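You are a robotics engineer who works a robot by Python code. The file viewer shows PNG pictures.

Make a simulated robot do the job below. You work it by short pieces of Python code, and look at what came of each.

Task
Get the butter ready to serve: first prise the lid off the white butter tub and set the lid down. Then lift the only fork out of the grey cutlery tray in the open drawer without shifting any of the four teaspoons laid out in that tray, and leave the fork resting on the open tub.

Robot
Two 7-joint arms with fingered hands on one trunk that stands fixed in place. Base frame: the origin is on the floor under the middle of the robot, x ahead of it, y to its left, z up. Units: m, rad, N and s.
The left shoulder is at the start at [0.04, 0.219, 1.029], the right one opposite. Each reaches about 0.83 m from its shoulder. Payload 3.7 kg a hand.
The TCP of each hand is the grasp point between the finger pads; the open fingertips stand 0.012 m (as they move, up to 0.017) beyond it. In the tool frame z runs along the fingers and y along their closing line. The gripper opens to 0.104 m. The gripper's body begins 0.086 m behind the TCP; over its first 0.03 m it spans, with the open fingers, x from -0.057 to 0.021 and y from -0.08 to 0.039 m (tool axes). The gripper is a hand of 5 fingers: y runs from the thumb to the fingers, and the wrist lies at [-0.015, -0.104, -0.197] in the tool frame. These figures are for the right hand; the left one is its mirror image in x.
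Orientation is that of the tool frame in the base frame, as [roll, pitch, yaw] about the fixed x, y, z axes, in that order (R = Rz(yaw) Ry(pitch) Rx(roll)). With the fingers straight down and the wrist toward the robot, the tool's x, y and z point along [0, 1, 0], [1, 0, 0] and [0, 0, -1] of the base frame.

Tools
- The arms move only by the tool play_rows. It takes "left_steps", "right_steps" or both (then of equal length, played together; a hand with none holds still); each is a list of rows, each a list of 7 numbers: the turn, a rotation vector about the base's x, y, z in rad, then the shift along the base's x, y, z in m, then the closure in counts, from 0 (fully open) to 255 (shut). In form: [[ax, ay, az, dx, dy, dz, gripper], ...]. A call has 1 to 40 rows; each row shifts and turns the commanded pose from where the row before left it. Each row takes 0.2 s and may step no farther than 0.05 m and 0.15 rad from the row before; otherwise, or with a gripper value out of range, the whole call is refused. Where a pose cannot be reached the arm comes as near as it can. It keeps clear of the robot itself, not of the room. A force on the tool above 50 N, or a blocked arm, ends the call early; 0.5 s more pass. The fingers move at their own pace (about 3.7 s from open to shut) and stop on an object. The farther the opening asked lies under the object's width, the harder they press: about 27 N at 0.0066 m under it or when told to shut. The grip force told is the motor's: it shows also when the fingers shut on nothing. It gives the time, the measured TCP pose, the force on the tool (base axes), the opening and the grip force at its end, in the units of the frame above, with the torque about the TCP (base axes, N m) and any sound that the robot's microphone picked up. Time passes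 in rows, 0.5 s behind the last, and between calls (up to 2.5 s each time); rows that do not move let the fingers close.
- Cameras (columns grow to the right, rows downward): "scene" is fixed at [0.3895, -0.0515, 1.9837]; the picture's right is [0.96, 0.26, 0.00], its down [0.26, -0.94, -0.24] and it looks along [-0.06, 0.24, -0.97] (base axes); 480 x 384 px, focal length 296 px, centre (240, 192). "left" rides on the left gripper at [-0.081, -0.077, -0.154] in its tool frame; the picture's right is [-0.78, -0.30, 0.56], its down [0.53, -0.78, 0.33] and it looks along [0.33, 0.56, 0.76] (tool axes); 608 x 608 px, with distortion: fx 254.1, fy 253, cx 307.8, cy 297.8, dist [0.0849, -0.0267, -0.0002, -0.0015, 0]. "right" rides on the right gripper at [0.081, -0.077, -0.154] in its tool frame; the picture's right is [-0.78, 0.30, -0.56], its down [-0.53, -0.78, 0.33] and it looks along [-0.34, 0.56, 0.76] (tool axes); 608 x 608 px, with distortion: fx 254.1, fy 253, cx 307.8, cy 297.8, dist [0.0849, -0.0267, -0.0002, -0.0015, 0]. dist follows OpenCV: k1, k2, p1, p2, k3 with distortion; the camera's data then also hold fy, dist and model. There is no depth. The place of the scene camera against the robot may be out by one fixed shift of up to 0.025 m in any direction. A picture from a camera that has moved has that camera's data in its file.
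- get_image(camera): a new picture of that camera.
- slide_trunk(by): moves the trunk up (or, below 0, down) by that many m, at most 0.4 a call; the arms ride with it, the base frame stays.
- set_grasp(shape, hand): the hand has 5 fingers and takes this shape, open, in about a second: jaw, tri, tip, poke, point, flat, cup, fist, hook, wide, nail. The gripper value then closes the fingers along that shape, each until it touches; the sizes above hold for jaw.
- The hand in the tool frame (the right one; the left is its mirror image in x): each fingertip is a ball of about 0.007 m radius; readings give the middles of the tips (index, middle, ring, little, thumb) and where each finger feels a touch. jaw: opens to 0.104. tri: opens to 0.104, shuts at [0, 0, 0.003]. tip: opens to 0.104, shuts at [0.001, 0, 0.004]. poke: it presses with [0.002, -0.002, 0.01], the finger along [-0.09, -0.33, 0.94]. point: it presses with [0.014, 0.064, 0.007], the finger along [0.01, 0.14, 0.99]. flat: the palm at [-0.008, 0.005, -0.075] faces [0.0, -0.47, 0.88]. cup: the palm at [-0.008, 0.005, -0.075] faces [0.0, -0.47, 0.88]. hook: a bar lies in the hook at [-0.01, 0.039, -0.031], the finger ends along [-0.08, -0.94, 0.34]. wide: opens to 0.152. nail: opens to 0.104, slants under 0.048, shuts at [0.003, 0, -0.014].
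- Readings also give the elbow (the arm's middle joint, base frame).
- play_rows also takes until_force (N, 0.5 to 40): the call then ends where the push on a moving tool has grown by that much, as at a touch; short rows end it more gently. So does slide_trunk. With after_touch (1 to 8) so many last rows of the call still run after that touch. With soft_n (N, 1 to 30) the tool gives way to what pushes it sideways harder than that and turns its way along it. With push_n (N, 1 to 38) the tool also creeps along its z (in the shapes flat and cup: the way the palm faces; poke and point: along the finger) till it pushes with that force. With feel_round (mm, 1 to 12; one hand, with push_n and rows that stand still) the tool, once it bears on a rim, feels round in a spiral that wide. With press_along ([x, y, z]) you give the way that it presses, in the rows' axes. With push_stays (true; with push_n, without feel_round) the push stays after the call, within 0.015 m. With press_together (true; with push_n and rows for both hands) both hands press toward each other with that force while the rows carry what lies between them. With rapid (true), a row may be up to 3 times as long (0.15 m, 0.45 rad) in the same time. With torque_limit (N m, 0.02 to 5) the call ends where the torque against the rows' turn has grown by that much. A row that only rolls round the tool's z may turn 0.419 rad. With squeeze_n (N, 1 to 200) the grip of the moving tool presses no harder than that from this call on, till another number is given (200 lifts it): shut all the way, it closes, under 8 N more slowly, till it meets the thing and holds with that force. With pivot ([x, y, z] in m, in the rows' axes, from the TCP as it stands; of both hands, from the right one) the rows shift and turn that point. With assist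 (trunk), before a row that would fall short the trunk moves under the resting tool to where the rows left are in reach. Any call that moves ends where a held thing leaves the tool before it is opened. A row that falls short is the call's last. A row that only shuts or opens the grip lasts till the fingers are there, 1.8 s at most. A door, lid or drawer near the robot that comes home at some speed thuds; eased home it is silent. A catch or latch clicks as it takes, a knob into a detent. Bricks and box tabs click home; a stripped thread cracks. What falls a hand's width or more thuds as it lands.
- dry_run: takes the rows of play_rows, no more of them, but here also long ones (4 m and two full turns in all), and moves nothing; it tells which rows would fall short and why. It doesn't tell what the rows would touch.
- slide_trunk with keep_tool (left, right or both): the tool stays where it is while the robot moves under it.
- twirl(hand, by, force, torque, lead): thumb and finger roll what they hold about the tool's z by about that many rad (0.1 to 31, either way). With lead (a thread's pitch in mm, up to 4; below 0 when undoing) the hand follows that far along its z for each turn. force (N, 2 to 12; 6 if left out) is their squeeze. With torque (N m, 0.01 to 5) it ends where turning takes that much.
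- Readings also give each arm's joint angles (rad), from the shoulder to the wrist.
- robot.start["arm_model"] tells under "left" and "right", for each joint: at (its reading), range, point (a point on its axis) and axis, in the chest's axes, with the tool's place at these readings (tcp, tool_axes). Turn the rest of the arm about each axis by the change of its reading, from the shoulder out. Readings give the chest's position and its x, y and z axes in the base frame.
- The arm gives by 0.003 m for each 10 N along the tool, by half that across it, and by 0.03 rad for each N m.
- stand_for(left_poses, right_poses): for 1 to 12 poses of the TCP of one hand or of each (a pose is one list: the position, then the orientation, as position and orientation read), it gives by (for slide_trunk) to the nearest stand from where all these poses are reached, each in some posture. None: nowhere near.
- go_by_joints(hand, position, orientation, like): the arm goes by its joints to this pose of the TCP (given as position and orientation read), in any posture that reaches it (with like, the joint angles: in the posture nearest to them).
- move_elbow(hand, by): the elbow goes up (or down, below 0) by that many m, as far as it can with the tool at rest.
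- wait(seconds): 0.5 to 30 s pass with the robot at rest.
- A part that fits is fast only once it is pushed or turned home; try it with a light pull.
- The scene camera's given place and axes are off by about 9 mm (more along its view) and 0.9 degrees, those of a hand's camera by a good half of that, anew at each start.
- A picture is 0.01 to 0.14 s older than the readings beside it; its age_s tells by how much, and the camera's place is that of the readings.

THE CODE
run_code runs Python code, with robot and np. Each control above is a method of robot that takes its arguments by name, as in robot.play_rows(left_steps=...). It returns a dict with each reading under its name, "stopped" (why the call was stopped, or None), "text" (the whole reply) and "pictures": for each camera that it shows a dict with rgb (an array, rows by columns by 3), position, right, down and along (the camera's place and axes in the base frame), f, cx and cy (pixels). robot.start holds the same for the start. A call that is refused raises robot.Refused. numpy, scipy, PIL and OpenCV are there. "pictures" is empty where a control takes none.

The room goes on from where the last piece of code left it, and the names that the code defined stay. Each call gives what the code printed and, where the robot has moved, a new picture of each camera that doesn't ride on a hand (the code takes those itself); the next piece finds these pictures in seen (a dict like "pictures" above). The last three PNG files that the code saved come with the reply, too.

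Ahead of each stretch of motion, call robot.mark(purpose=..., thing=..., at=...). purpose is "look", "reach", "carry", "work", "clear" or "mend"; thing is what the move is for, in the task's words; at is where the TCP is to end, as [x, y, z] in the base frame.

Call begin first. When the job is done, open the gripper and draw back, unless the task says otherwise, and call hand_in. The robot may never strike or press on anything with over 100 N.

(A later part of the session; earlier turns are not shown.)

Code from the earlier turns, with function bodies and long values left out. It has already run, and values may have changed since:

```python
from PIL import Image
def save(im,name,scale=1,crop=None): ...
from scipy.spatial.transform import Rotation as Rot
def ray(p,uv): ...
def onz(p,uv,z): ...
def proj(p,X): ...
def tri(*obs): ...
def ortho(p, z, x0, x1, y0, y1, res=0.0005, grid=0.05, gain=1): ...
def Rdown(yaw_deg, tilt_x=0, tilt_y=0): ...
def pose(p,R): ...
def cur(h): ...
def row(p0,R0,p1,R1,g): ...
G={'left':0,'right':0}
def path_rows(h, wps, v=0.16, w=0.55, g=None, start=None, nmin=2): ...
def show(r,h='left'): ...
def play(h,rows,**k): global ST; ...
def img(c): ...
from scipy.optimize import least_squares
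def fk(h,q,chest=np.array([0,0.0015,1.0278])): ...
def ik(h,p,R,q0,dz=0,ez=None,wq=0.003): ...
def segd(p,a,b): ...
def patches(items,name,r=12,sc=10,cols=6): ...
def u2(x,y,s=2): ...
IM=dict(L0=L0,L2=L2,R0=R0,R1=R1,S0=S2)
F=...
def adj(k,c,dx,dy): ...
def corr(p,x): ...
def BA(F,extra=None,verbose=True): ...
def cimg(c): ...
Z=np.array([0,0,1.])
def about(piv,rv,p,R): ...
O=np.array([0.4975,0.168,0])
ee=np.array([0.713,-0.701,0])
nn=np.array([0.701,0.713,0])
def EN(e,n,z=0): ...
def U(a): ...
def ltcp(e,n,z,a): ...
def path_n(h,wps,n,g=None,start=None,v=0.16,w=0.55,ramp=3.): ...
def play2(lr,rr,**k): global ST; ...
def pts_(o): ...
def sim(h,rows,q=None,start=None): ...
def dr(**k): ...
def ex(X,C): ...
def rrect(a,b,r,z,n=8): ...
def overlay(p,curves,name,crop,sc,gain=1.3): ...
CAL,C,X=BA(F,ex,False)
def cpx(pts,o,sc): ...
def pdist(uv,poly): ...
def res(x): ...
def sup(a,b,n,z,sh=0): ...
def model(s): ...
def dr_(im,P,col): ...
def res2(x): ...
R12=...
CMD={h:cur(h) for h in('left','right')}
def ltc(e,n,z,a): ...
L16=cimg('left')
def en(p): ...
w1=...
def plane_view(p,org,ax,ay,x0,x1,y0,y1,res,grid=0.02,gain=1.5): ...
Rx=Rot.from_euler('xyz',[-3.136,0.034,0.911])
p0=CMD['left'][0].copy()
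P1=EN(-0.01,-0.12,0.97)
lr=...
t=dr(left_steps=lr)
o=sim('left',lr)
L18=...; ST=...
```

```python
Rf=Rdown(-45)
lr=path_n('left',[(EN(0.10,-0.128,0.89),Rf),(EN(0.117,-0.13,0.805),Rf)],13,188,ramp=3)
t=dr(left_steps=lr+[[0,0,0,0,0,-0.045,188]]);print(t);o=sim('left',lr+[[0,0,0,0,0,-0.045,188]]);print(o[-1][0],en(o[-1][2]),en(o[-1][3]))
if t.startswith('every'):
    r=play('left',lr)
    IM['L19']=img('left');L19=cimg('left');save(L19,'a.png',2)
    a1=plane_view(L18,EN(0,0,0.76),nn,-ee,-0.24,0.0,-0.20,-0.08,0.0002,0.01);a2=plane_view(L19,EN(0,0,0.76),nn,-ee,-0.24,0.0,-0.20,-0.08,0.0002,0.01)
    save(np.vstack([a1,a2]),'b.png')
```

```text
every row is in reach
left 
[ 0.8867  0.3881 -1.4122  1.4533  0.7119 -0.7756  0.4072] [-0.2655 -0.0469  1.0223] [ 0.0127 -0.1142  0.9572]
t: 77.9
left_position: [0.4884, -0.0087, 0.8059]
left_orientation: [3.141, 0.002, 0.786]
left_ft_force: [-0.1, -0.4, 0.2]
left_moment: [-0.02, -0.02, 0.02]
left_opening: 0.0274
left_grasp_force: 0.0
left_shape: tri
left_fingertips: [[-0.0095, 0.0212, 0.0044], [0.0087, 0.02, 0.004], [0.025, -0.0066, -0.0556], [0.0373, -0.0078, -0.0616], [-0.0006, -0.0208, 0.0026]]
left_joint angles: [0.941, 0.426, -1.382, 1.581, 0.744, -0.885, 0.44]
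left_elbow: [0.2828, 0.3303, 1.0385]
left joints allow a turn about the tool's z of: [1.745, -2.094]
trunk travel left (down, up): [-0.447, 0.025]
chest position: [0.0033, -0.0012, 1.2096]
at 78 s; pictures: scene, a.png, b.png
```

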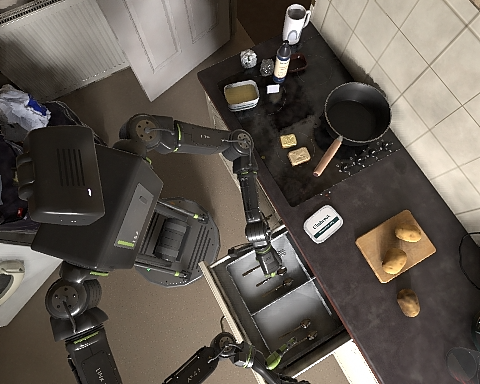

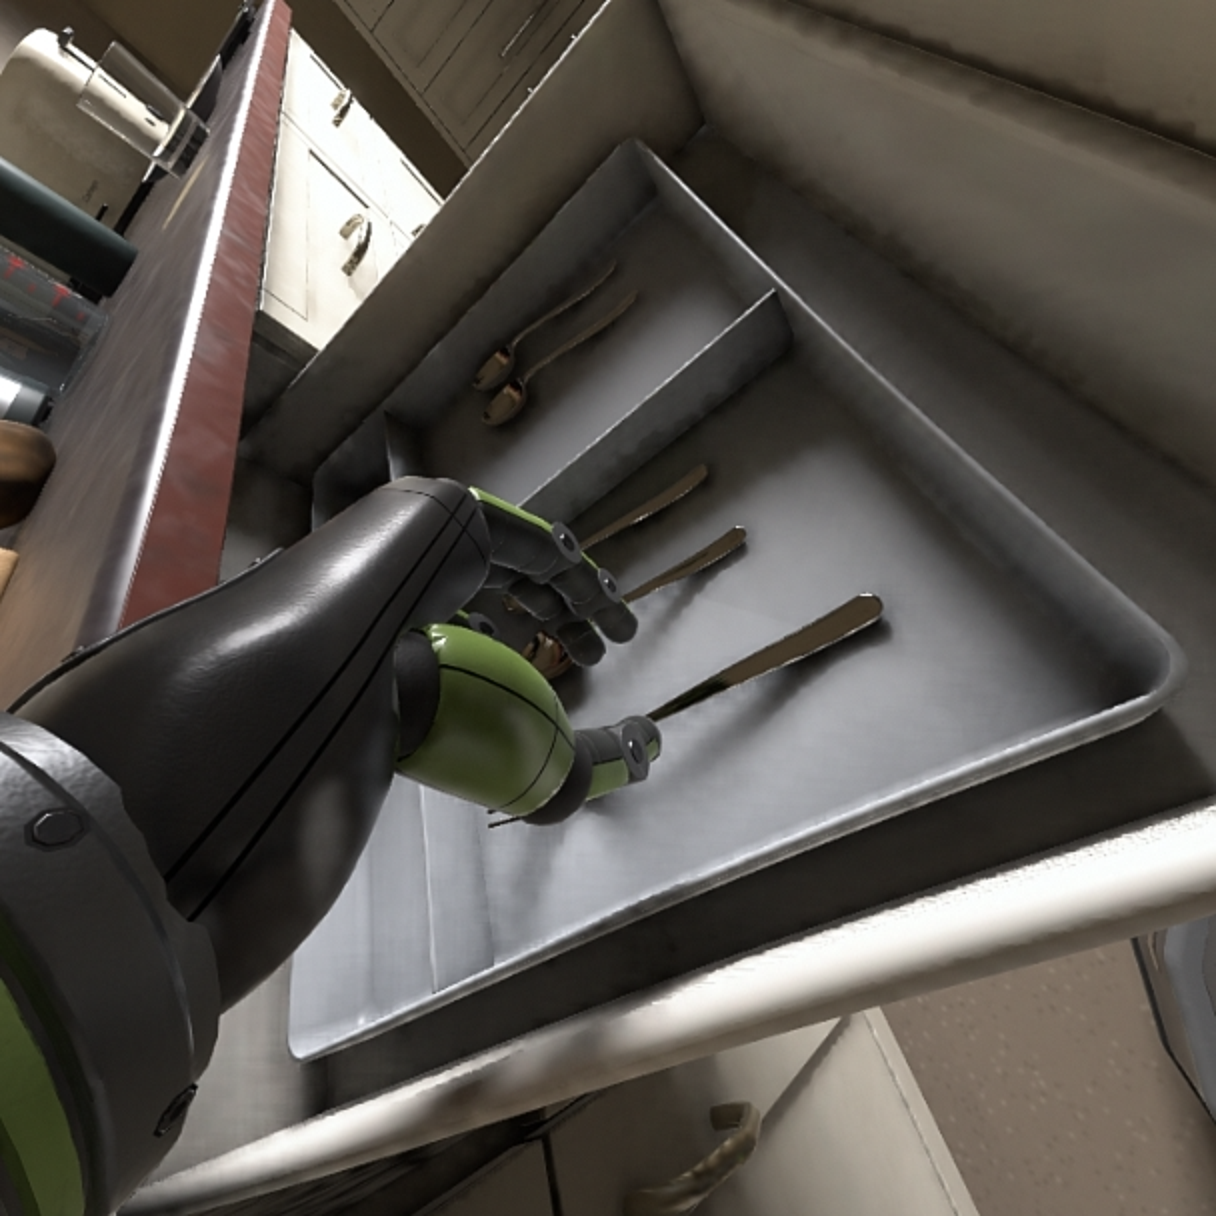

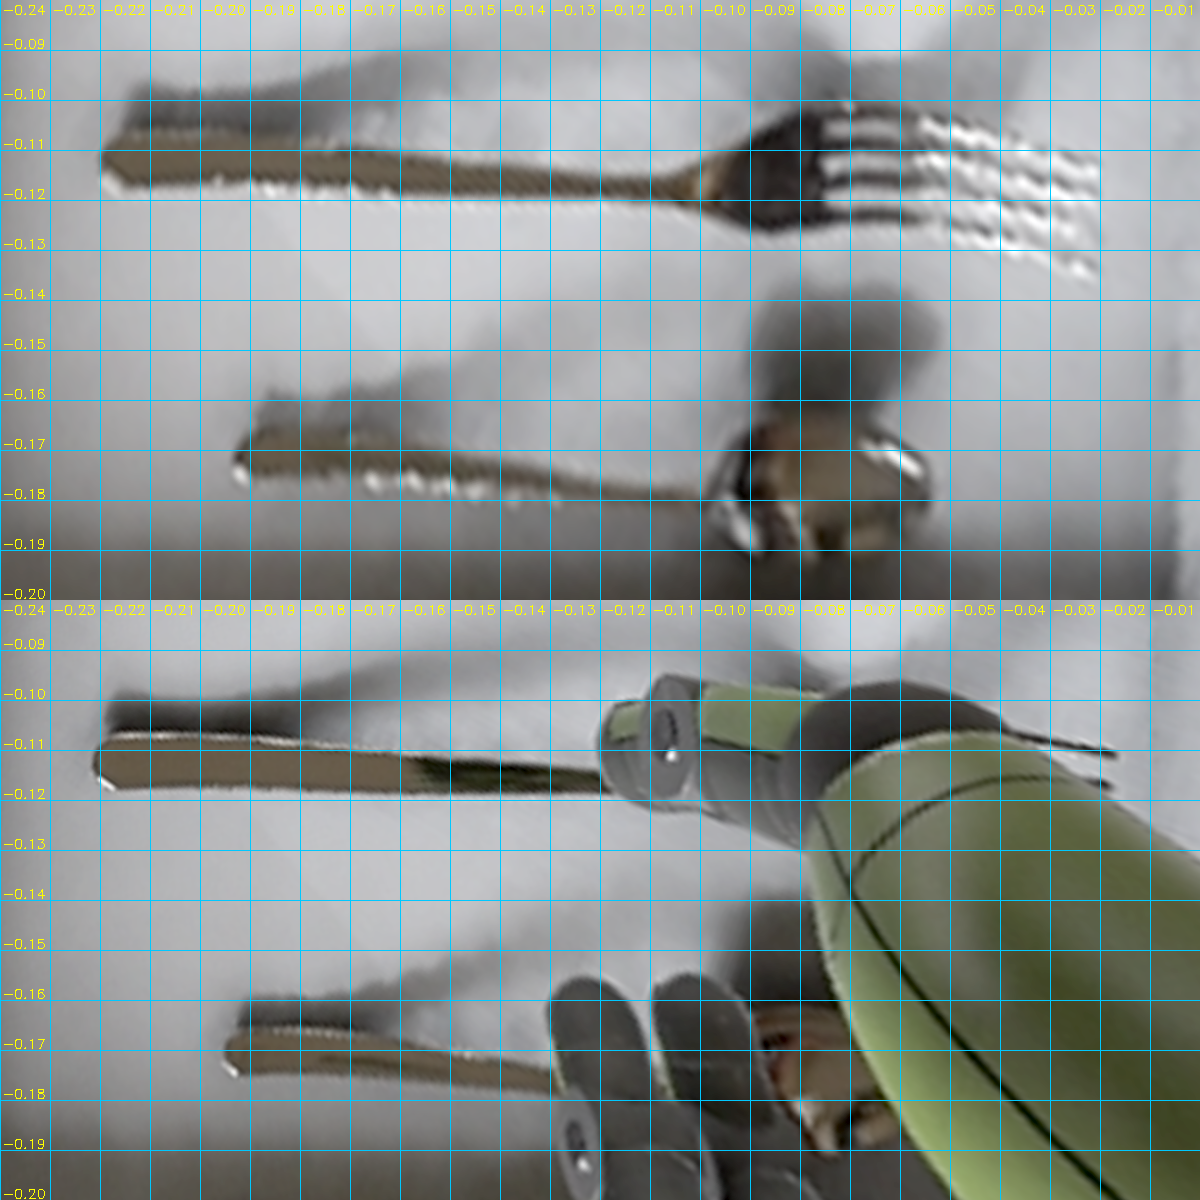

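```python
import inspect
def BA(F,extra=None,verbose=True,sp=.0012,sr=.002):
    ks=list(F);ims=[c for c in IM if c[0]!='S' and any(c in d for d in F.values())]
    X0=np.array([tri(*[(IM[c],uv) for c,uv in F[k].items()])[0] for k in ks])
    n0=18+6*len(ims)
    def cams(x): return {c:corr(IM[c],x[6*'LRS'.index(c[0]):][:6]+(x[18+6*ims.index(c):][:6] if c in ims else 0)) for c in ims+['S0']}
    def res(x):
        C=cams(x);X=x[n0:].reshape(-1,3);r=[]
        for c in C:
            idx=[i for i,k in enumerate(ks) if c in F[k]]
            if idx: r+=list(((proj(C[c],X[idx])-np.array([F[ks[i]][c] for i in idx]))/0.5).ravel())
        sig=np.r_[[.004]*3,[.006]*3,[.004]*3,[.006]*3,[.012]*3,[.009]*3,([sp]*3+[sr]*3)*len(ims)]
        r+=list(x[:n0]/sig)
        if extra: r+=list(extra(dict(zip(ks,X)),C))
        return np.array(r)
    s=least_squares(res,np.r_[CAL.ravel(),np.zeros(n0-18),X0.ravel()],loss='soft_l1',f_scale=1.5,x_scale=0.01,max_nfev=25)
    C=cams(s.x);X=dict(zip(ks,s.x[n0:].reshape(-1,3)))
    print(s.x[:18].reshape(3,6))
    for k in (verbose or []): print(k,en(X[k]),{c:round(float(np.linalg.norm(proj(C[c],X[k])[0]-uv)),1) for c,uv in F[k].items()})
    return s.x[:18].reshape(3,6),C,X
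def pv(p,n,e): return tuple(proj(p,EN(e,n,0.76))[0])
F['forkend'].update(L18=pv(L18,-0.2198,0.1122),L19=pv(L19,-0.2212,0.1128))
F['sp1end'].update(L18=pv(L18,-0.1937,0.1722),L19=pv(L19,-0.1955,0.1712))
F['tineL'].update(L18=u2(615,660),L19=u2(487,826),L11=u2(987,637),L14=u2(1021,876))
F['tineR'].update(L18=u2(609,642),L11=u2(965,604),L14=u2(999,835))
F['traymid'].update(L18=u2(775,366),L19=u2(777,286))
F['cross'].update(L14=u2(836,640))
F['sp2end']=dict(L18=u2(735,467),L19=u2(708,469))
F['sp3end']=dict(L18=u2(686,356),L19=u2(637,293),L11=u2(1083,134),L14=u2(1092,367))
F['sp4end']=dict(L18=u2(673,334),L19=u2(617,262),L11=u2(1040,106),L14=u2(1052,328))
F['gc'].update(L11=u2(977,796),L18=u2(465,982));F['wc1']['L11']=u2(437,1026);F['wc2']['L11']=u2(504,1042)
F['dr_fl_bot']['L18']=u2(1141,583)
patches([(k+' '+c,IM[c],uv) for k,d in F.items() for c,uv in d.items() if c in('L11','L14','L18','L19')],'c.png',r=10,sc=10,cols=7)
CAL,C,X=BA(F,ex,['forkend','sp1end','sp2end','sp3end','sp4end','tineL','tineR','traymid','cross','gc','wc1','stripe','dr_fl_bot'])
print('L19 offset',C['L19']['position']-corr(IM['L19'],CAL[0])['position'])
```

```text
[[ 0.0005  0.0033  0.0042 -0.0047  0.0033  0.0047]
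 [ 0.0029 -0.0006 -0.0082 -0.0014 -0.0059 -0.002 ]
 [ 0.0137  0.0073  0.0245  0.0061  0.0022 -0.0107]]
forkend [ 0.1125 -0.2205  0.7595] {'S0': 0.2, 'R0': 0.4, 'R1': 0.3, 'L18': 0.3, 'L19': 0.3}
sp1end [ 0.1754 -0.1946  0.7532] {'S0': 0.5, 'R0': 0.4, 'R1': 0.4, 'L2': 0.2, 'L6': 0.4, 'L18': 0.7, 'L19': 0.2}
sp2end [ 0.2357 -0.194   0.7328] {'L18': 0.4, 'L19': 0.2}
sp3end [ 0.3758 -0.216   0.7536] {'L18': 0.6, 'L19': 0.1, 'L11': 0.2, 'L14': 0.2}
sp4end [ 0.4205 -0.2173  0.7532] {'L18': 1.1, 'L19': 0.2, 'L11': 0.3, 'L14': 0.1}
tineL [ 0.1069 -0.0276  0.7711] {'L7': 0.2, 'R7': 0.3, 'L0': 1.2, 'L18': 2.1, 'L19': 0.3, 'L11': 0.4, 'L14': 0.1}
tineR [ 0.1262 -0.0283  0.7716] {'L7': 0.4, 'R7': 0.3, 'L0': 0.4, 'L18': 1.3, 'L11': 1.0, 'L14': 0.1}
traymid [ 0.2508 -0.2631  0.7855] {'L6': 1.1, 'L2': 0.6, 'L3': 1.2, 'R1': 0.8, 'S0': 0.6, 'L18': 0.6, 'L19': 0.6}
cross [ 0.2557 -0.      0.7832] {'L7': 0.2, 'L6': 0.2, 'R0': 0.2, 'R1': 1.2, 'S0': 0.8, 'L14': 0.3}
gc [0.0369 0.0086 0.9123] {'L7': 0.2, 'R7': 0.1, 'L11': 0.4, 'L18': 118.4}
wc1 [0.0125 0.2003 0.9138] {'L0': 0.4, 'R0': 0.3, 'S0': 0.3, 'R1': 0.3, 'R6': 0.3, 'L11': 0.1}
stripe [-0.4318  0.1507  0.9824] {'L0': 0.2, 'L2': 0.1}
dr_fl_bot [-0.0013 -0.325   0.715 ] {'R0': 0.5, 'L2': 0.6, 'R1': 0.7, 'L3': 1.5, 'L6': 1.1, 'L18': 11.4}
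L19 offset [0.0004 0.0004 0.0005]
at 78 s; pictures: c.png
```

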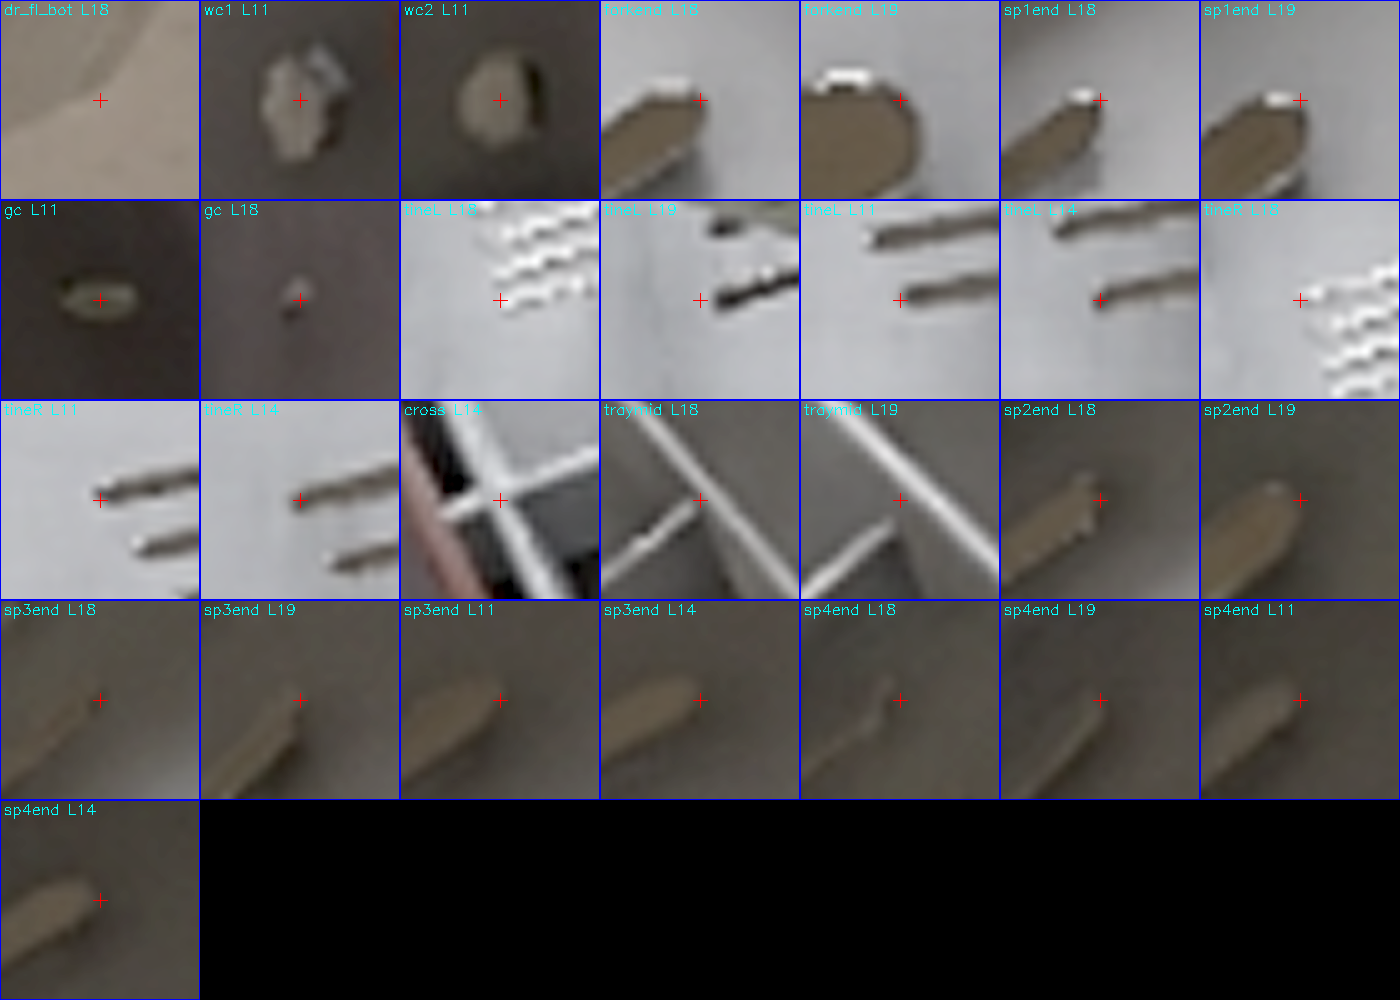

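```python
del F['gc']['L18'];del F['dr_fl_bot']['L18']
for a in [('tineL','L19',1.4,.4),('tineL','L18',0,.4),('tineR','L18',.6,.3),('tineR','L14',-.8,.2),('tineL','L14',-.4,.1),('tineL','L11',0,-.3),('tineR','L11',-.3,-.3),('traymid','L19',1.7,-2.3),('traymid','L18',.4,-1.7),('cross','L14',-.3,-.6),('sp2end','L18',-.5,-.8),('sp2end','L19',-.3,-.6),('sp3end','L18',-.8,0),('sp4end','L18',-1,-.8),('sp3end','L11',0,-.8),('sp3end','L14',0,-.8),('sp4end','L11',-.5,-.8),('sp4end','L14',-.5,-.8)]: adj(*a)
def ex2(X,C):
    z=np.array([X['sp%dend'%i][2] for i in(1,2,3,4)]);return np.r_[ex(X,C),(z-z.mean())/0.0004,(X['forkend'][2]-z.mean()-0.001)/0.002,(X['tineL'][2]-X['tineR'][2])/0.0003]
CAL,C,X=BA(F,ex2,['forkend','sp1end','sp2end','sp3end','sp4end','tineL','tineR','traymid','cross','stripe','wc3'])
print('L19 offset',C['L19']['position']-corr(IM['L19'],CAL[0])['position'])
FE=X['forkend'].copy();FT=(X['tineL']+X['tineR'])/2;fu=(FT-FE)*[1,1,0];FL=np.linalg.norm(fu);fu/=FL;fy=np.array([fu[1],-fu[0],0]);print(FL,np.degrees(np.arctan2(fu[1],fu[0])))
def onplane(p,uv):
    o,v=ray(p,uv);P=o+v*((FE-o)@fy)/(v@fy);return round(float((P-FE)@fu),4),round(float(P[2]),4)
print('L18',[onplane(C['L18'],pv(L18,n,e)) for n,e in [(-.21,.1117),(-.19,.1122),(-.17,.1142),(-.15,.116),(-.13,.1175),(-.115,.118),(-.10,.1175),(-.085,.115),(-.07,.1127),(-.05,.1145),(-.022,.1235)]])
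print('L19',[onplane(C['L19'],pv(L19,n,e)) for n,e in [(-.21,.112),(-.19,.1123),(-.17,.1143),(-.15,.1155),(-.135,.116),(-.122,.1163)]])
# balance point from the outline (even thickness)
s_=np.linspace(0,FL,400);w=np.interp(s_,[0,.004,.03,.05,.07,.09,.105,.115,.135,.143,.146,FL],[.005,.0115,.0115,.0095,.0075,.006,.005,.006,.023,.023,.014,.006]);print('balance s',(s_*w).sum()/w.sum())
print('tcp s,y',(cur('left')[0]-FE)@fu,(cur('left')[0]-FE)@fy,CMD['left'][0])
save(np.vstack([plane_view(C[c],FE*[1,1,0]+0.762*Z,fu,-fy,-0.02,0.22,-0.025,0.025,0.0002,0.01) for c in('S0','L7','L11','L18','L19')]),'b.png')
```

```text
[[ 0.0003  0.0031  0.0037 -0.006   0.0024  0.0046]
 [ 0.0024 -0.0006 -0.0085 -0.0008 -0.0053 -0.0014]
 [ 0.0141  0.0051  0.0224  0.0042  0.0019 -0.0113]]
forkend [ 0.1146 -0.2205  0.7545] {'S0': 0.4, 'R0': 0.5, 'R1': 0.3, 'L18': 0.6, 'L19': 0.2}
sp1end [ 0.1754 -0.1941  0.7536] {'S0': 0.3, 'R0': 0.5, 'R1': 0.4, 'L2': 0.3, 'L6': 0.4, 'L18': 0.5, 'L19': 0.2}
sp2end [ 0.219  -0.1946  0.7536] {'L18': 0.4, 'L19': 0.2}
sp3end [ 0.3766 -0.2154  0.7537] {'L18': 1.0, 'L19': 0.0, 'L11': 0.3, 'L14': 0.2}
sp4end [ 0.4216 -0.2163  0.7536] {'L18': 0.2, 'L19': 0.1, 'L11': 0.1, 'L14': 0.1}
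tineL [ 0.1067 -0.0271  0.7706] {'L7': 0.2, 'R7': 0.3, 'L0': 0.9, 'L18': 0.7, 'L19': 0.2, 'L11': 0.3, 'L14': 0.1}
tineR [ 0.1262 -0.0275  0.7706] {'L7': 0.6, 'R7': 0.4, 'L0': 0.7, 'L18': 0.4, 'L11': 0.6, 'L14': 0.2}
traymid [ 0.2538 -0.2648  0.7843] {'L6': 0.4, 'L2': 0.1, 'L3': 0.7, 'R1': 0.8, 'S0': 0.2, 'L18': 0.4, 'L19': 0.3}
cross [0.2562 0.0006 0.7831] {'L7': 0.1, 'L6': 0.2, 'R0': 0.2, 'R1': 1.3, 'S0': 0.9, 'L14': 0.3}
stripe [-0.432   0.1508  0.9831] {'L0': 0.1, 'L2': 0.1}
wc3 [0.0584 0.0726 0.9127] {'L0': 0.2, 'R0': 0.2, 'L7': 0.2, 'R7': 0.4, 'R6': 0.1}
L19 offset [0.0007 0.0005 0.0005]
0.1932262603400242 44.938183229395385
L18 [(0.0093, 0.7523), (0.0297, 0.753), (0.0498, 0.7564), (0.0696, 0.7594), (0.0891, 0.7618), (0.1039, 0.7625), (0.1191, 0.7614), (0.1354, 0.7568), (0.1521, 0.7525), (0.1712, 0.7555), (0.192, 0.7708)]
L19 [(0.0115, 0.7523), (0.0323, 0.7527), (0.0521, 0.7578), (0.0715, 0.7605), (0.0861, 0.7615), (0.0988, 0.762)]
balance s 0.09943210720979888
tcp s,y 0.08816840743672845 0.001933425160331557 [ 0.4898 -0.0067  0.805 ]
at 78 s; pictures: b.png
```

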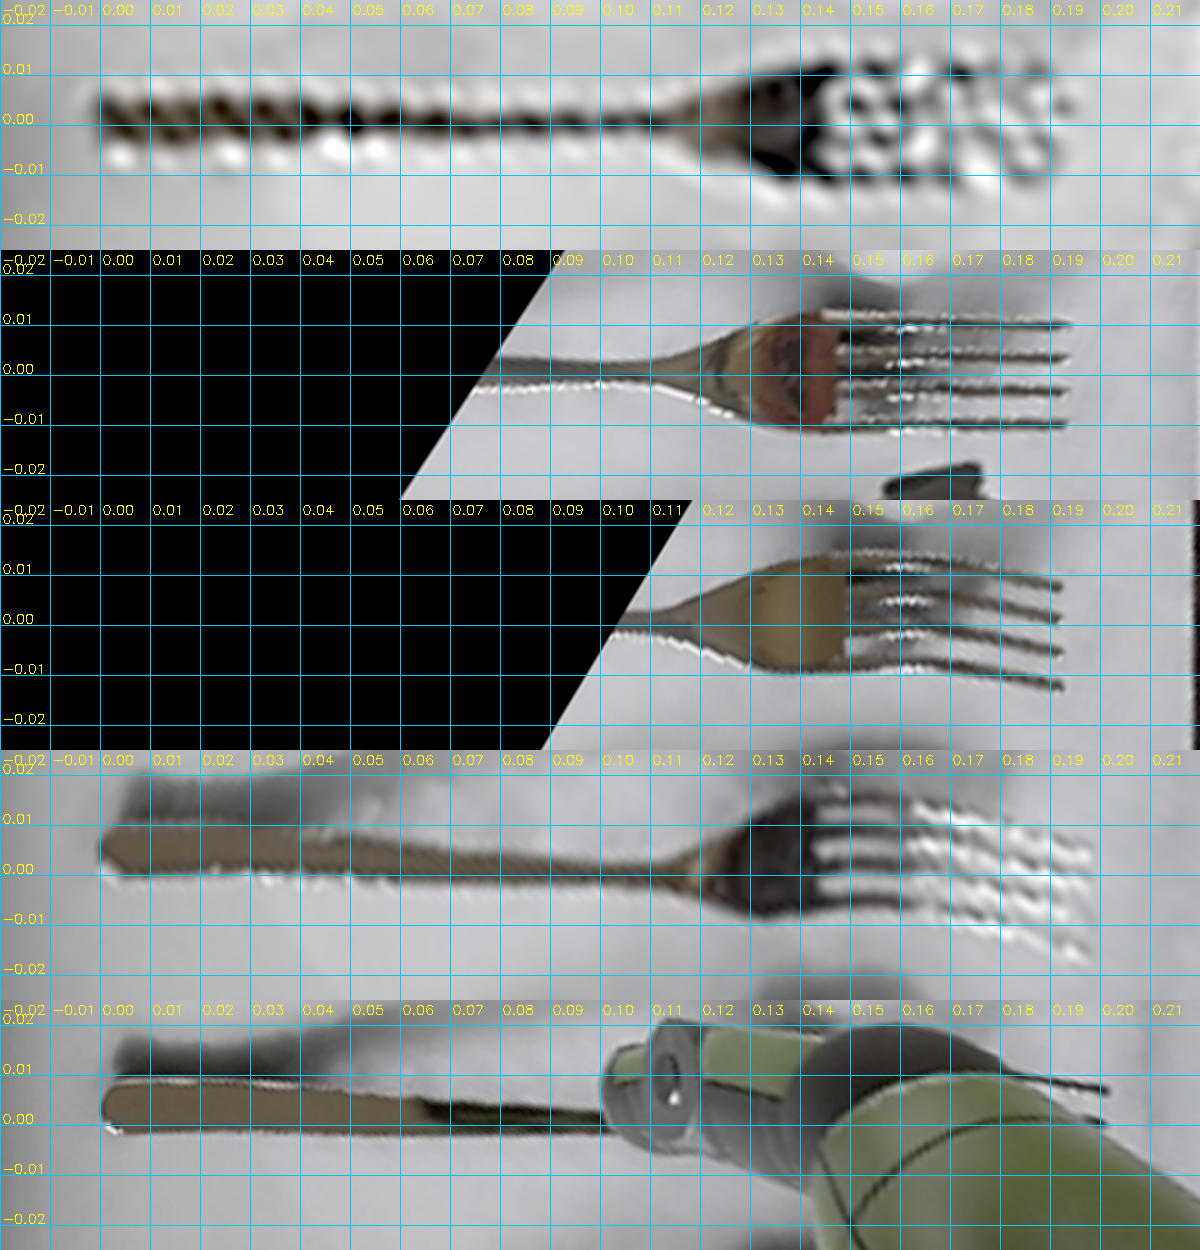

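```python
S19=cimg('scene')
CMD['left']=(cur('left')[0]+np.array([0.0007,0.0005,0.0003]),Rf)
Pf=FE*[1,1,0]+0.093*fu+0.7645*Z
robot.mark(purpose='reach',thing='fork',at=[float(v) for v in Pf])
r=play('left',path_n('left',[(Pf+0.012*Z,Rf),(Pf,Rf)],6,200,ramp=2.5))
IM['L20']=img('left');L20=cimg('left');p,R=cur('left')
prof=np.array([(0,.7545),(.01,.7523),(.03,.7528),(.05,.757),(.07,.760),(.088,.7617),(.104,.7625),(.119,.7614),(.135,.7568),(.152,.7525),(.171,.7555),(.193,.7706)])
FP=np.array([FE*[1,1,0]+a*fu+b*Z for a,b in prof])
overlay(L20,[FP]+[(p+R.apply(t))[None] for t in np.array(ST['left_fingertips'])[[0,1,4]]],'a.png',(230,230,470,430),5)
```

```text
t: 81.5
left_position: [0.4891, -0.0035, 0.7619]
left_orientation: [3.141, 0.002, 0.786]
left_ft_force: [0.0, 0.0, -0.4]
left_moment: [0.04, -0.01, 0.02]
left_opening: 0.0231
left_grasp_force: 0.1
left_shape: tri
left_fingertips: [[-0.0084, 0.0185, 0.0038], [0.0098, 0.0188, 0.0027], [0.0248, -0.0064, -0.0557], [0.0373, -0.0078, -0.0616], [-0.0006, -0.0192, 0.0026]]
left_joint angles: [0.88, 0.405, -1.398, 1.478, 0.712, -0.787, 0.401]
left_elbow: [0.2723, 0.324, 1.0198]
left joints allow a turn about the tool's z of: [1.571, -2.094]
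trunk travel left (down, up): [-0.447, 0.025]
chest position: [0.0036, -0.0013, 1.2096]
at 82 s; pictures: scene, a.png
```

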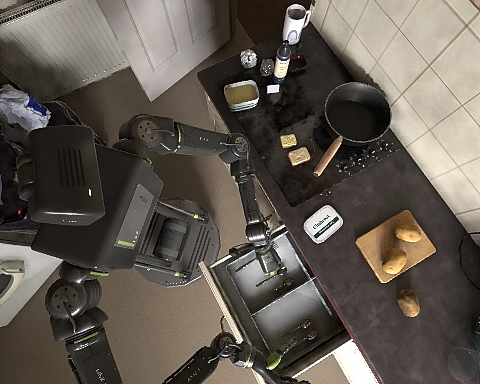

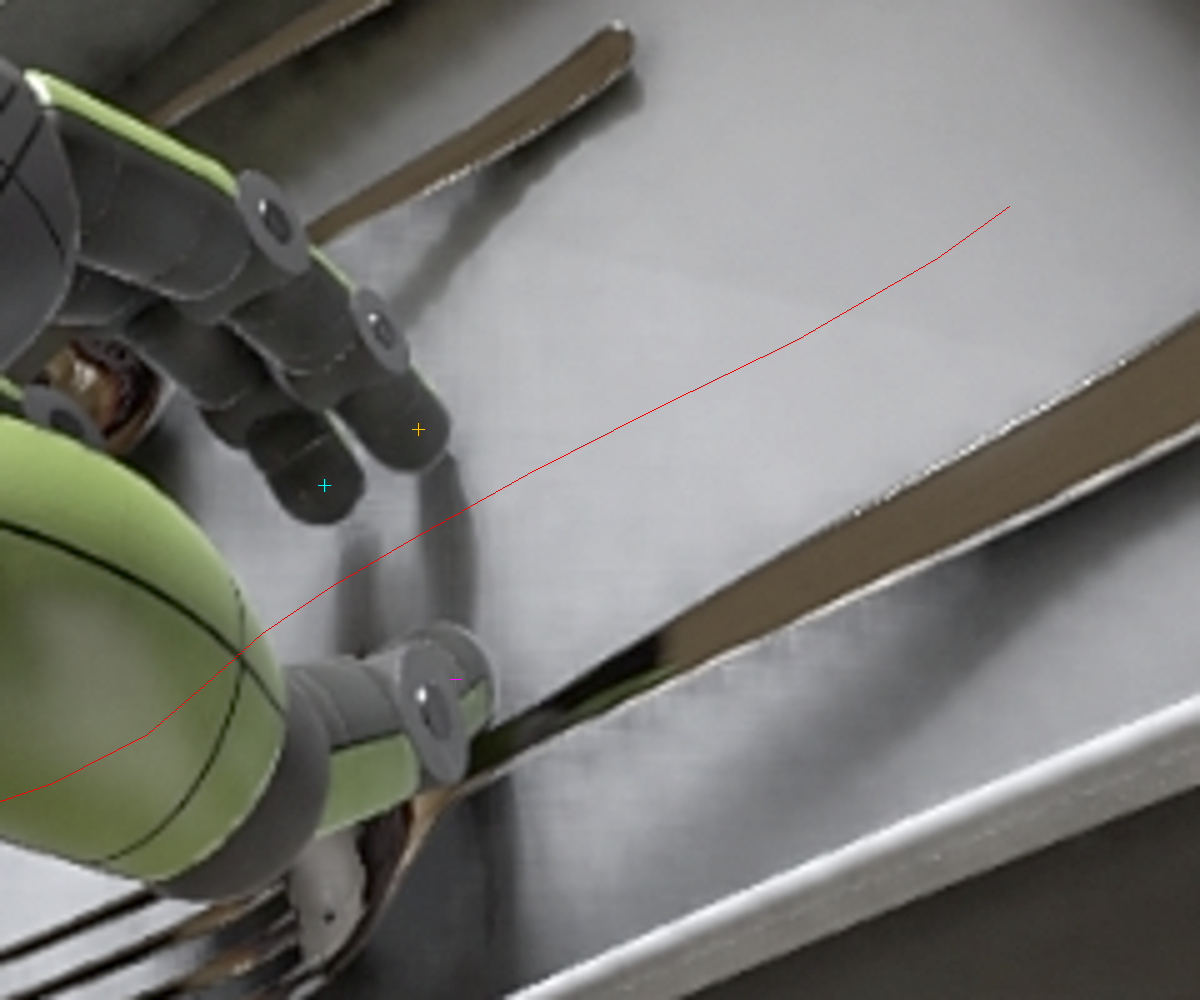

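```python
L21=cimg('left');S21=cimg('scene');save(L21,'a.png',2)
a=np.hstack([np.array(Image.fromarray(np.array(p['rgb']).astype(np.uint8)).crop((215,225,335,365)).resize((720,840),Image.BICUBIC)) for p in(S19,S21)]);save(a,'b.png')
save(np.vstack([plane_view(c,EN(0,0,0.755),nn,-ee,-0.29,0.0,-0.24,-0.04,0.0003,0.02) for c in(L19,L21)]),'c.png')
```

```text
at 84 s; pictures: a.png, b.png, c.png
```

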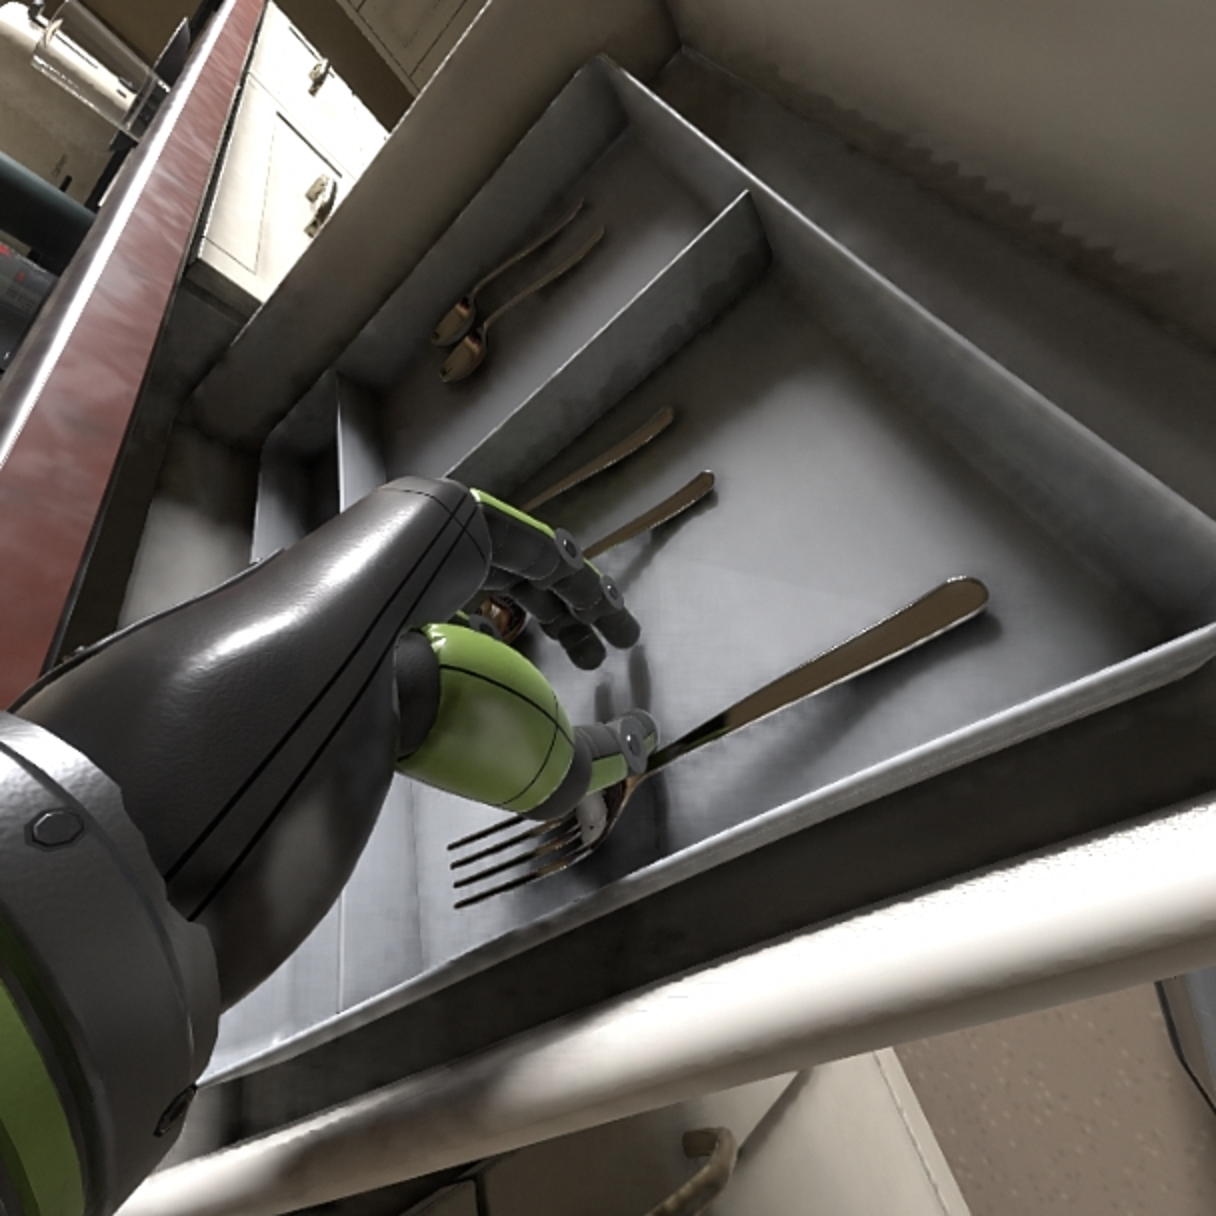

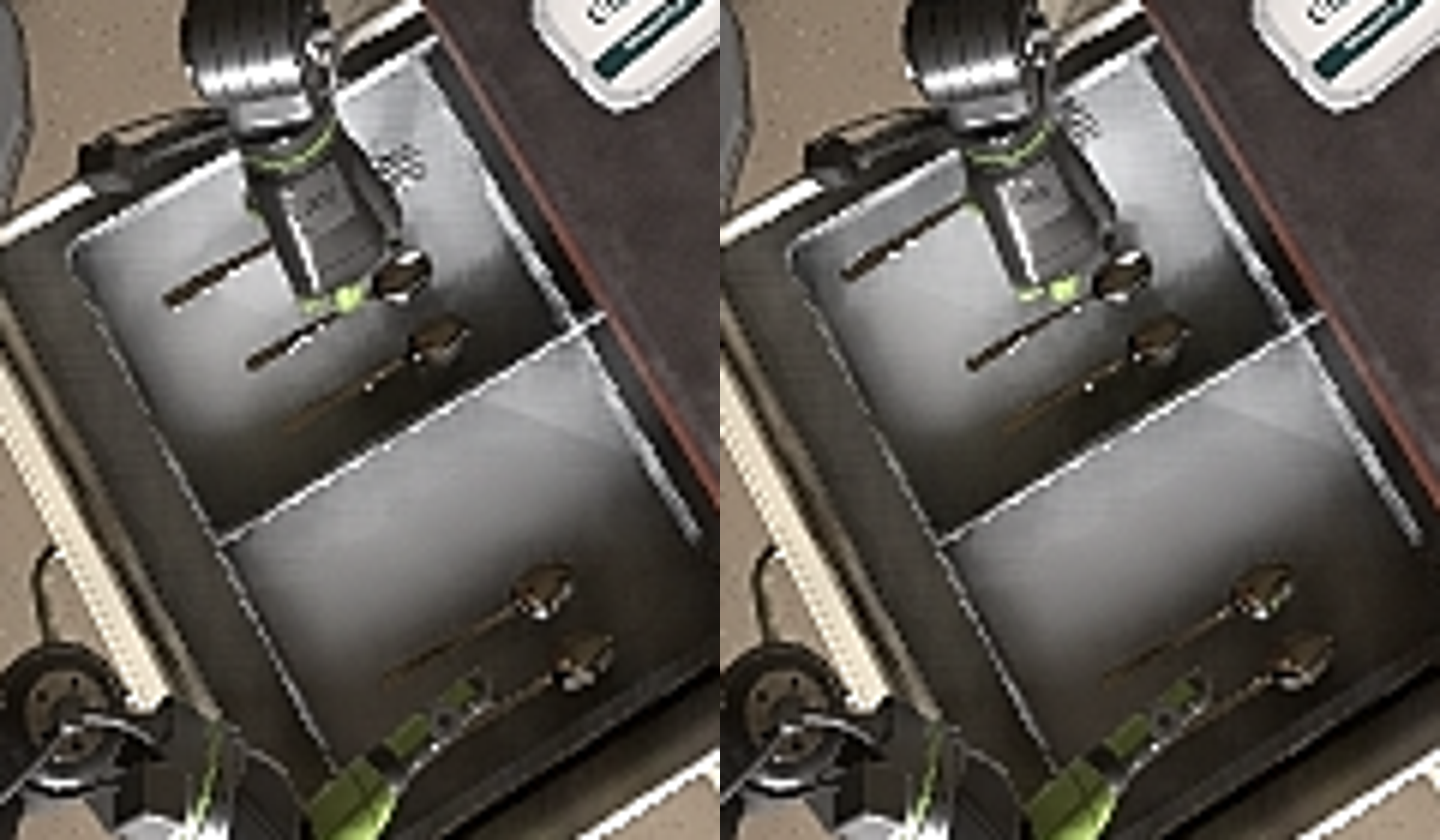

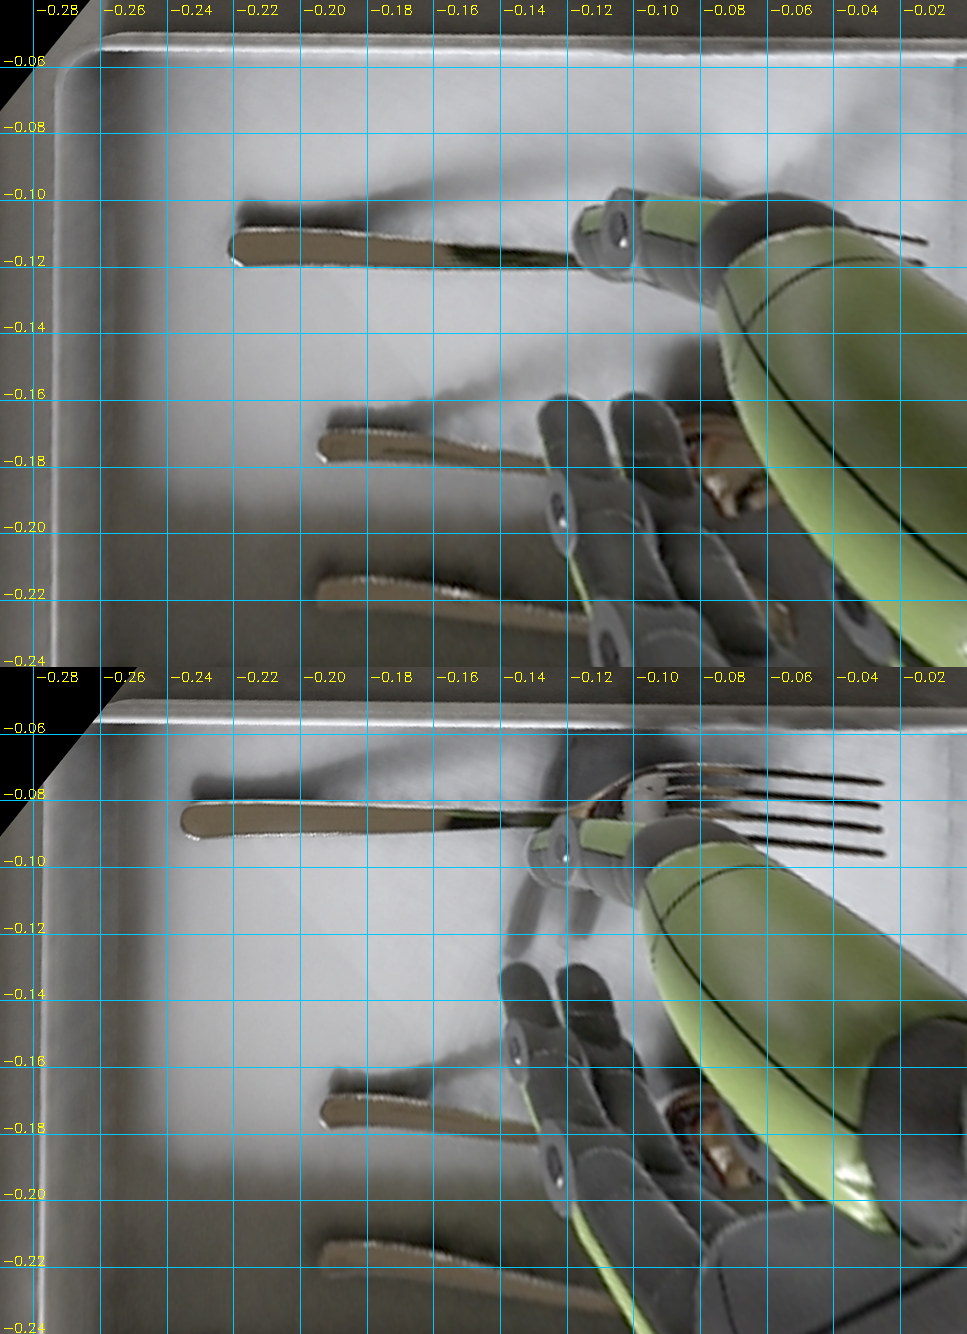

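```python
p,R=cur('left')
def tool_on_x(img_,uv,xv):
    o,v=ray(img_,uv);o=R.inv().apply(o-p);v=R.inv().apply(v);return o+v*(xv-o[0])/v[0]
print('IP disc',tool_on_x(L21,u2(632,745),-0.009))
print('index DIP',tool_on_x(L21,u2(611,590),-0.016),'PIP',tool_on_x(L21,u2(568,547),-0.019))
a=plane_view(L21,p,R.apply([0,1,0]),R.apply([0,0,-1]),-0.09,0.06,-0.02,0.13,0.0002,0.01)
save(a,'a.png')
IM['L21']=img('left')
F['sp1end']['L21']=u2(714,475);F['sp2end']['L21']=u2(673,410);F['sp3end']['L21']=u2(605,228);F['sp4end']['L21']=u2(584,199);F['traymid']['L21']=u2(754,179)
patches([(k+' '+c,IM[c],uv) for k,d in F.items() for c,uv in d.items() if c in('L21',)]+[('fe',L21,u2(986,588)),('tL',L21,u2(453,908)),('tR',L21,u2(446,848))],'c.png',r=10,sc=10,cols=4)
CAL,C,X=BA(F,ex2,['forkend','sp1end','sp2end','sp3end','sp4end','tineL','traymid'])
print('L21 offset',C['L21']['position']-corr(IM['L21'],CAL[0])['position'])
for uv in [u2(1212,625),u2(900,762),u2(600,890),u2(400,987)]: print('tray rim inner',en(onz(C['L21'],uv,0.784)),en(onz(C['L21'],uv,0.751)))
for uv in [u2(1212,800),u2(900,898),u2(600,1010),u2(400,1090)]: print('drawer wall inner',en(onz(C['L21'],uv,0.831)))
save(plane_view(C['L7'],EN(0,0,0.751),nn,-ee,-0.14,0.02,-0.14,0.0,0.0002,0.01),'b.png')
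```

```text
IP disc [-0.009  -0.0309 -0.0235]
index DIP [-0.016   0.0263 -0.0139] PIP [-0.019   0.0308 -0.0403]
[[ 0.0002  0.0031  0.0036 -0.0061  0.0025  0.0048]
 [ 0.0024 -0.0006 -0.0086 -0.0009 -0.0054 -0.0011]
 [ 0.0141  0.0052  0.0226  0.0043  0.0019 -0.0112]]
forkend [ 0.1144 -0.2205  0.7545] {'S0': 0.4, 'R0': 0.5, 'R1': 0.3, 'L18': 0.6, 'L19': 0.2}
sp1end [ 0.1751 -0.1941  0.7535] {'S0': 0.3, 'R0': 0.5, 'R1': 0.4, 'L2': 0.3, 'L6': 0.4, 'L18': 0.5, 'L19': 0.3, 'L21': 0.3}
sp2end [ 0.2191 -0.1945  0.7536] {'L18': 0.4, 'L19': 0.4, 'L21': 0.2}
sp3end [ 0.3765 -0.2156  0.7537] {'L18': 1.1, 'L19': 0.1, 'L11': 0.3, 'L14': 0.2, 'L21': 0.3}
sp4end [ 0.4214 -0.2162  0.7536] {'L18': 0.2, 'L19': 0.1, 'L11': 0.2, 'L14': 0.1, 'L21': 0.2}
tineL [ 0.1066 -0.0271  0.7707] {'L7': 0.2, 'R7': 0.3, 'L0': 1.0, 'L18': 0.7, 'L19': 0.2, 'L11': 0.3, 'L14': 0.1}
traymid [ 0.2536 -0.2648  0.7844] {'L6': 0.3, 'L2': 0.1, 'L3': 0.7, 'R1': 0.8, 'S0': 0.2, 'L18': 0.3, 'L19': 0.3, 'L21': 0.0}
L21 offset [ 0.0003 -0.0003  0.0001]
tray rim inner [ 0.053  -0.2513  0.784 ] [ 0.0571 -0.263   0.751 ]
tray rim inner [ 0.0525 -0.1958  0.784 ] [ 0.0565 -0.1934  0.751 ]
tray rim inner [ 0.0543 -0.1126  0.784 ] [ 0.0588 -0.0892  0.751 ]
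tray rim inner [ 0.0549 -0.0309  0.784 ] [0.0595 0.0132 0.751 ]
drawer wall inner [ 0.0325 -0.2226  0.831 ]
drawer wall inner [ 0.0332 -0.1899  0.831 ]
drawer wall inner [ 0.0332 -0.1403  0.831 ]
drawer wall inner [ 0.0333 -0.0924  0.831 ]
at 86 s; pictures: a.png, c.png, b.png
```

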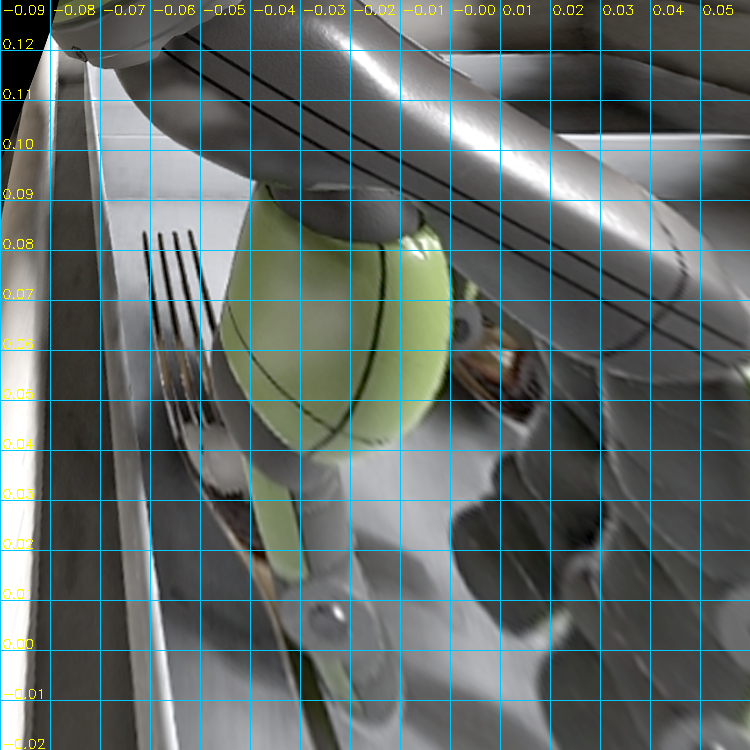

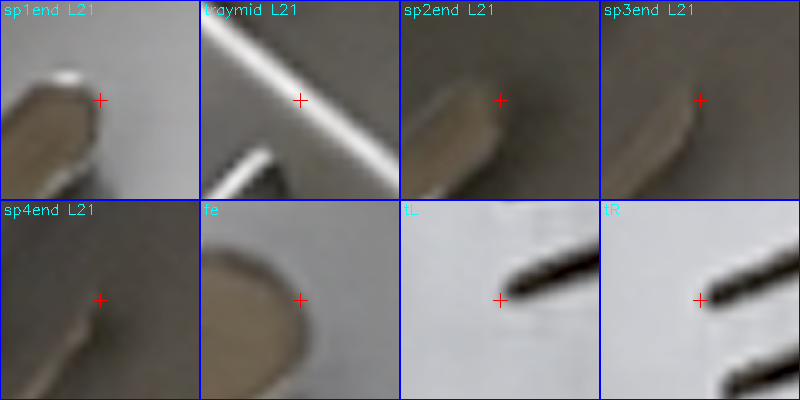

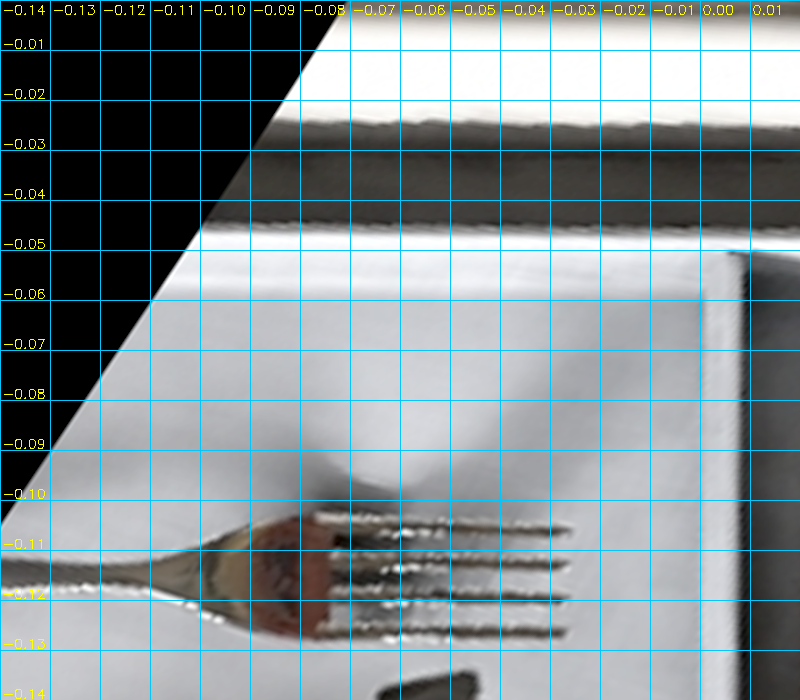

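```python
def forkpose(im,e_,tl,tr):
    a=onz(im,e_,0.7545);b=(onz(im,tl,0.7706)+onz(im,tr,0.7706))/2;u=(b-a)*[1,1,0];L=np.linalg.norm(u);print(en(a),en(b),L,np.degrees(np.arctan2(u[1],u[0])));return a,u/L
FE,fu=forkpose(C['L21'],u2(986,588),u2(454,907),u2(447,848));fy=np.array([fu[1],-fu[0],0]);fa=np.degrees(np.arctan2(fu[1],fu[0]))
FP=np.array([FE*[1,1,0]+a*fu+b*Z for a,b in prof])
Rf=Rdown(fa-90,16)
Pc=FE*[1,1,0]+0.093*fu+0.7618*Z
Pf=Pc-Rf.apply([0,0,0.0033]);print(en(Pf))
CMD['left']=(cur('left')[0]+np.array([0.0003,-0.0003,0]),cur('left')[1]);p0=CMD['left'][0]
robot.mark(purpose='mend',thing='fork',at=[float(v) for v in Pf])
lr=path_n('left',[(p0+0.022*Z,Rdown(-45,5)),(Pf+0.026*Z+0.012*ee,Rdown(fa-90,13)),(Pf+0.019*Z,Rf)],7,219,v=0.08,ramp=2)
t=dr(left_steps=lr+[[0,0,0,0,0,-0.02,219]]);print(t)
if t.startswith('every'):
    r=play('left',lr)
    L22=cimg('left');p,R=cur('left');print(en(p),en(CMD['left'][0]))
    overlay(L22,[FP]+[(p+R.apply(t))[None] for t in np.array(ST['left_fingertips'])[[0,1,4]]],'a.png',(180,220,520,480),4)
```

```text
[ 0.0855 -0.236   0.7545] [ 0.081  -0.0422  0.7706] 0.1938635797493964 46.81688206516609
[ 0.0843 -0.143   0.765 ]
every row is in reach
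left 
t: 87.4
left_position: [0.4573, 0.0092, 0.786]
left_orientation: [-2.862, -0.001, 0.814]
left_ft_force: [0.6, 0.1, 0.3]
left_moment: [0.03, -0.02, -0.01]
left_opening: 0.0149
left_grasp_force: 0.0
left_shape: tri
left_fingertips: [[-0.008, 0.015, 0.0038], [0.0089, 0.0136, 0.0036], [0.0248, -0.0064, -0.0557], [0.0373, -0.0078, -0.0616], [-0.0005, -0.0152, 0.0031]]
left_joint angles: [0.998, 0.349, -1.442, 1.508, 0.881, -1.127, 0.44]
left_elbow: [0.2979, 0.3083, 1.0453]
left joints allow a turn about the tool's z of: [1.396, -2.094]
trunk travel left (down, up): [-0.447, 0.025]
chest position: [0.0034, -0.0013, 1.2091]
[ 0.0827 -0.1414  0.786 ] [ 0.0843 -0.143   0.784 ]
at 88 s; pictures: scene, a.png
```

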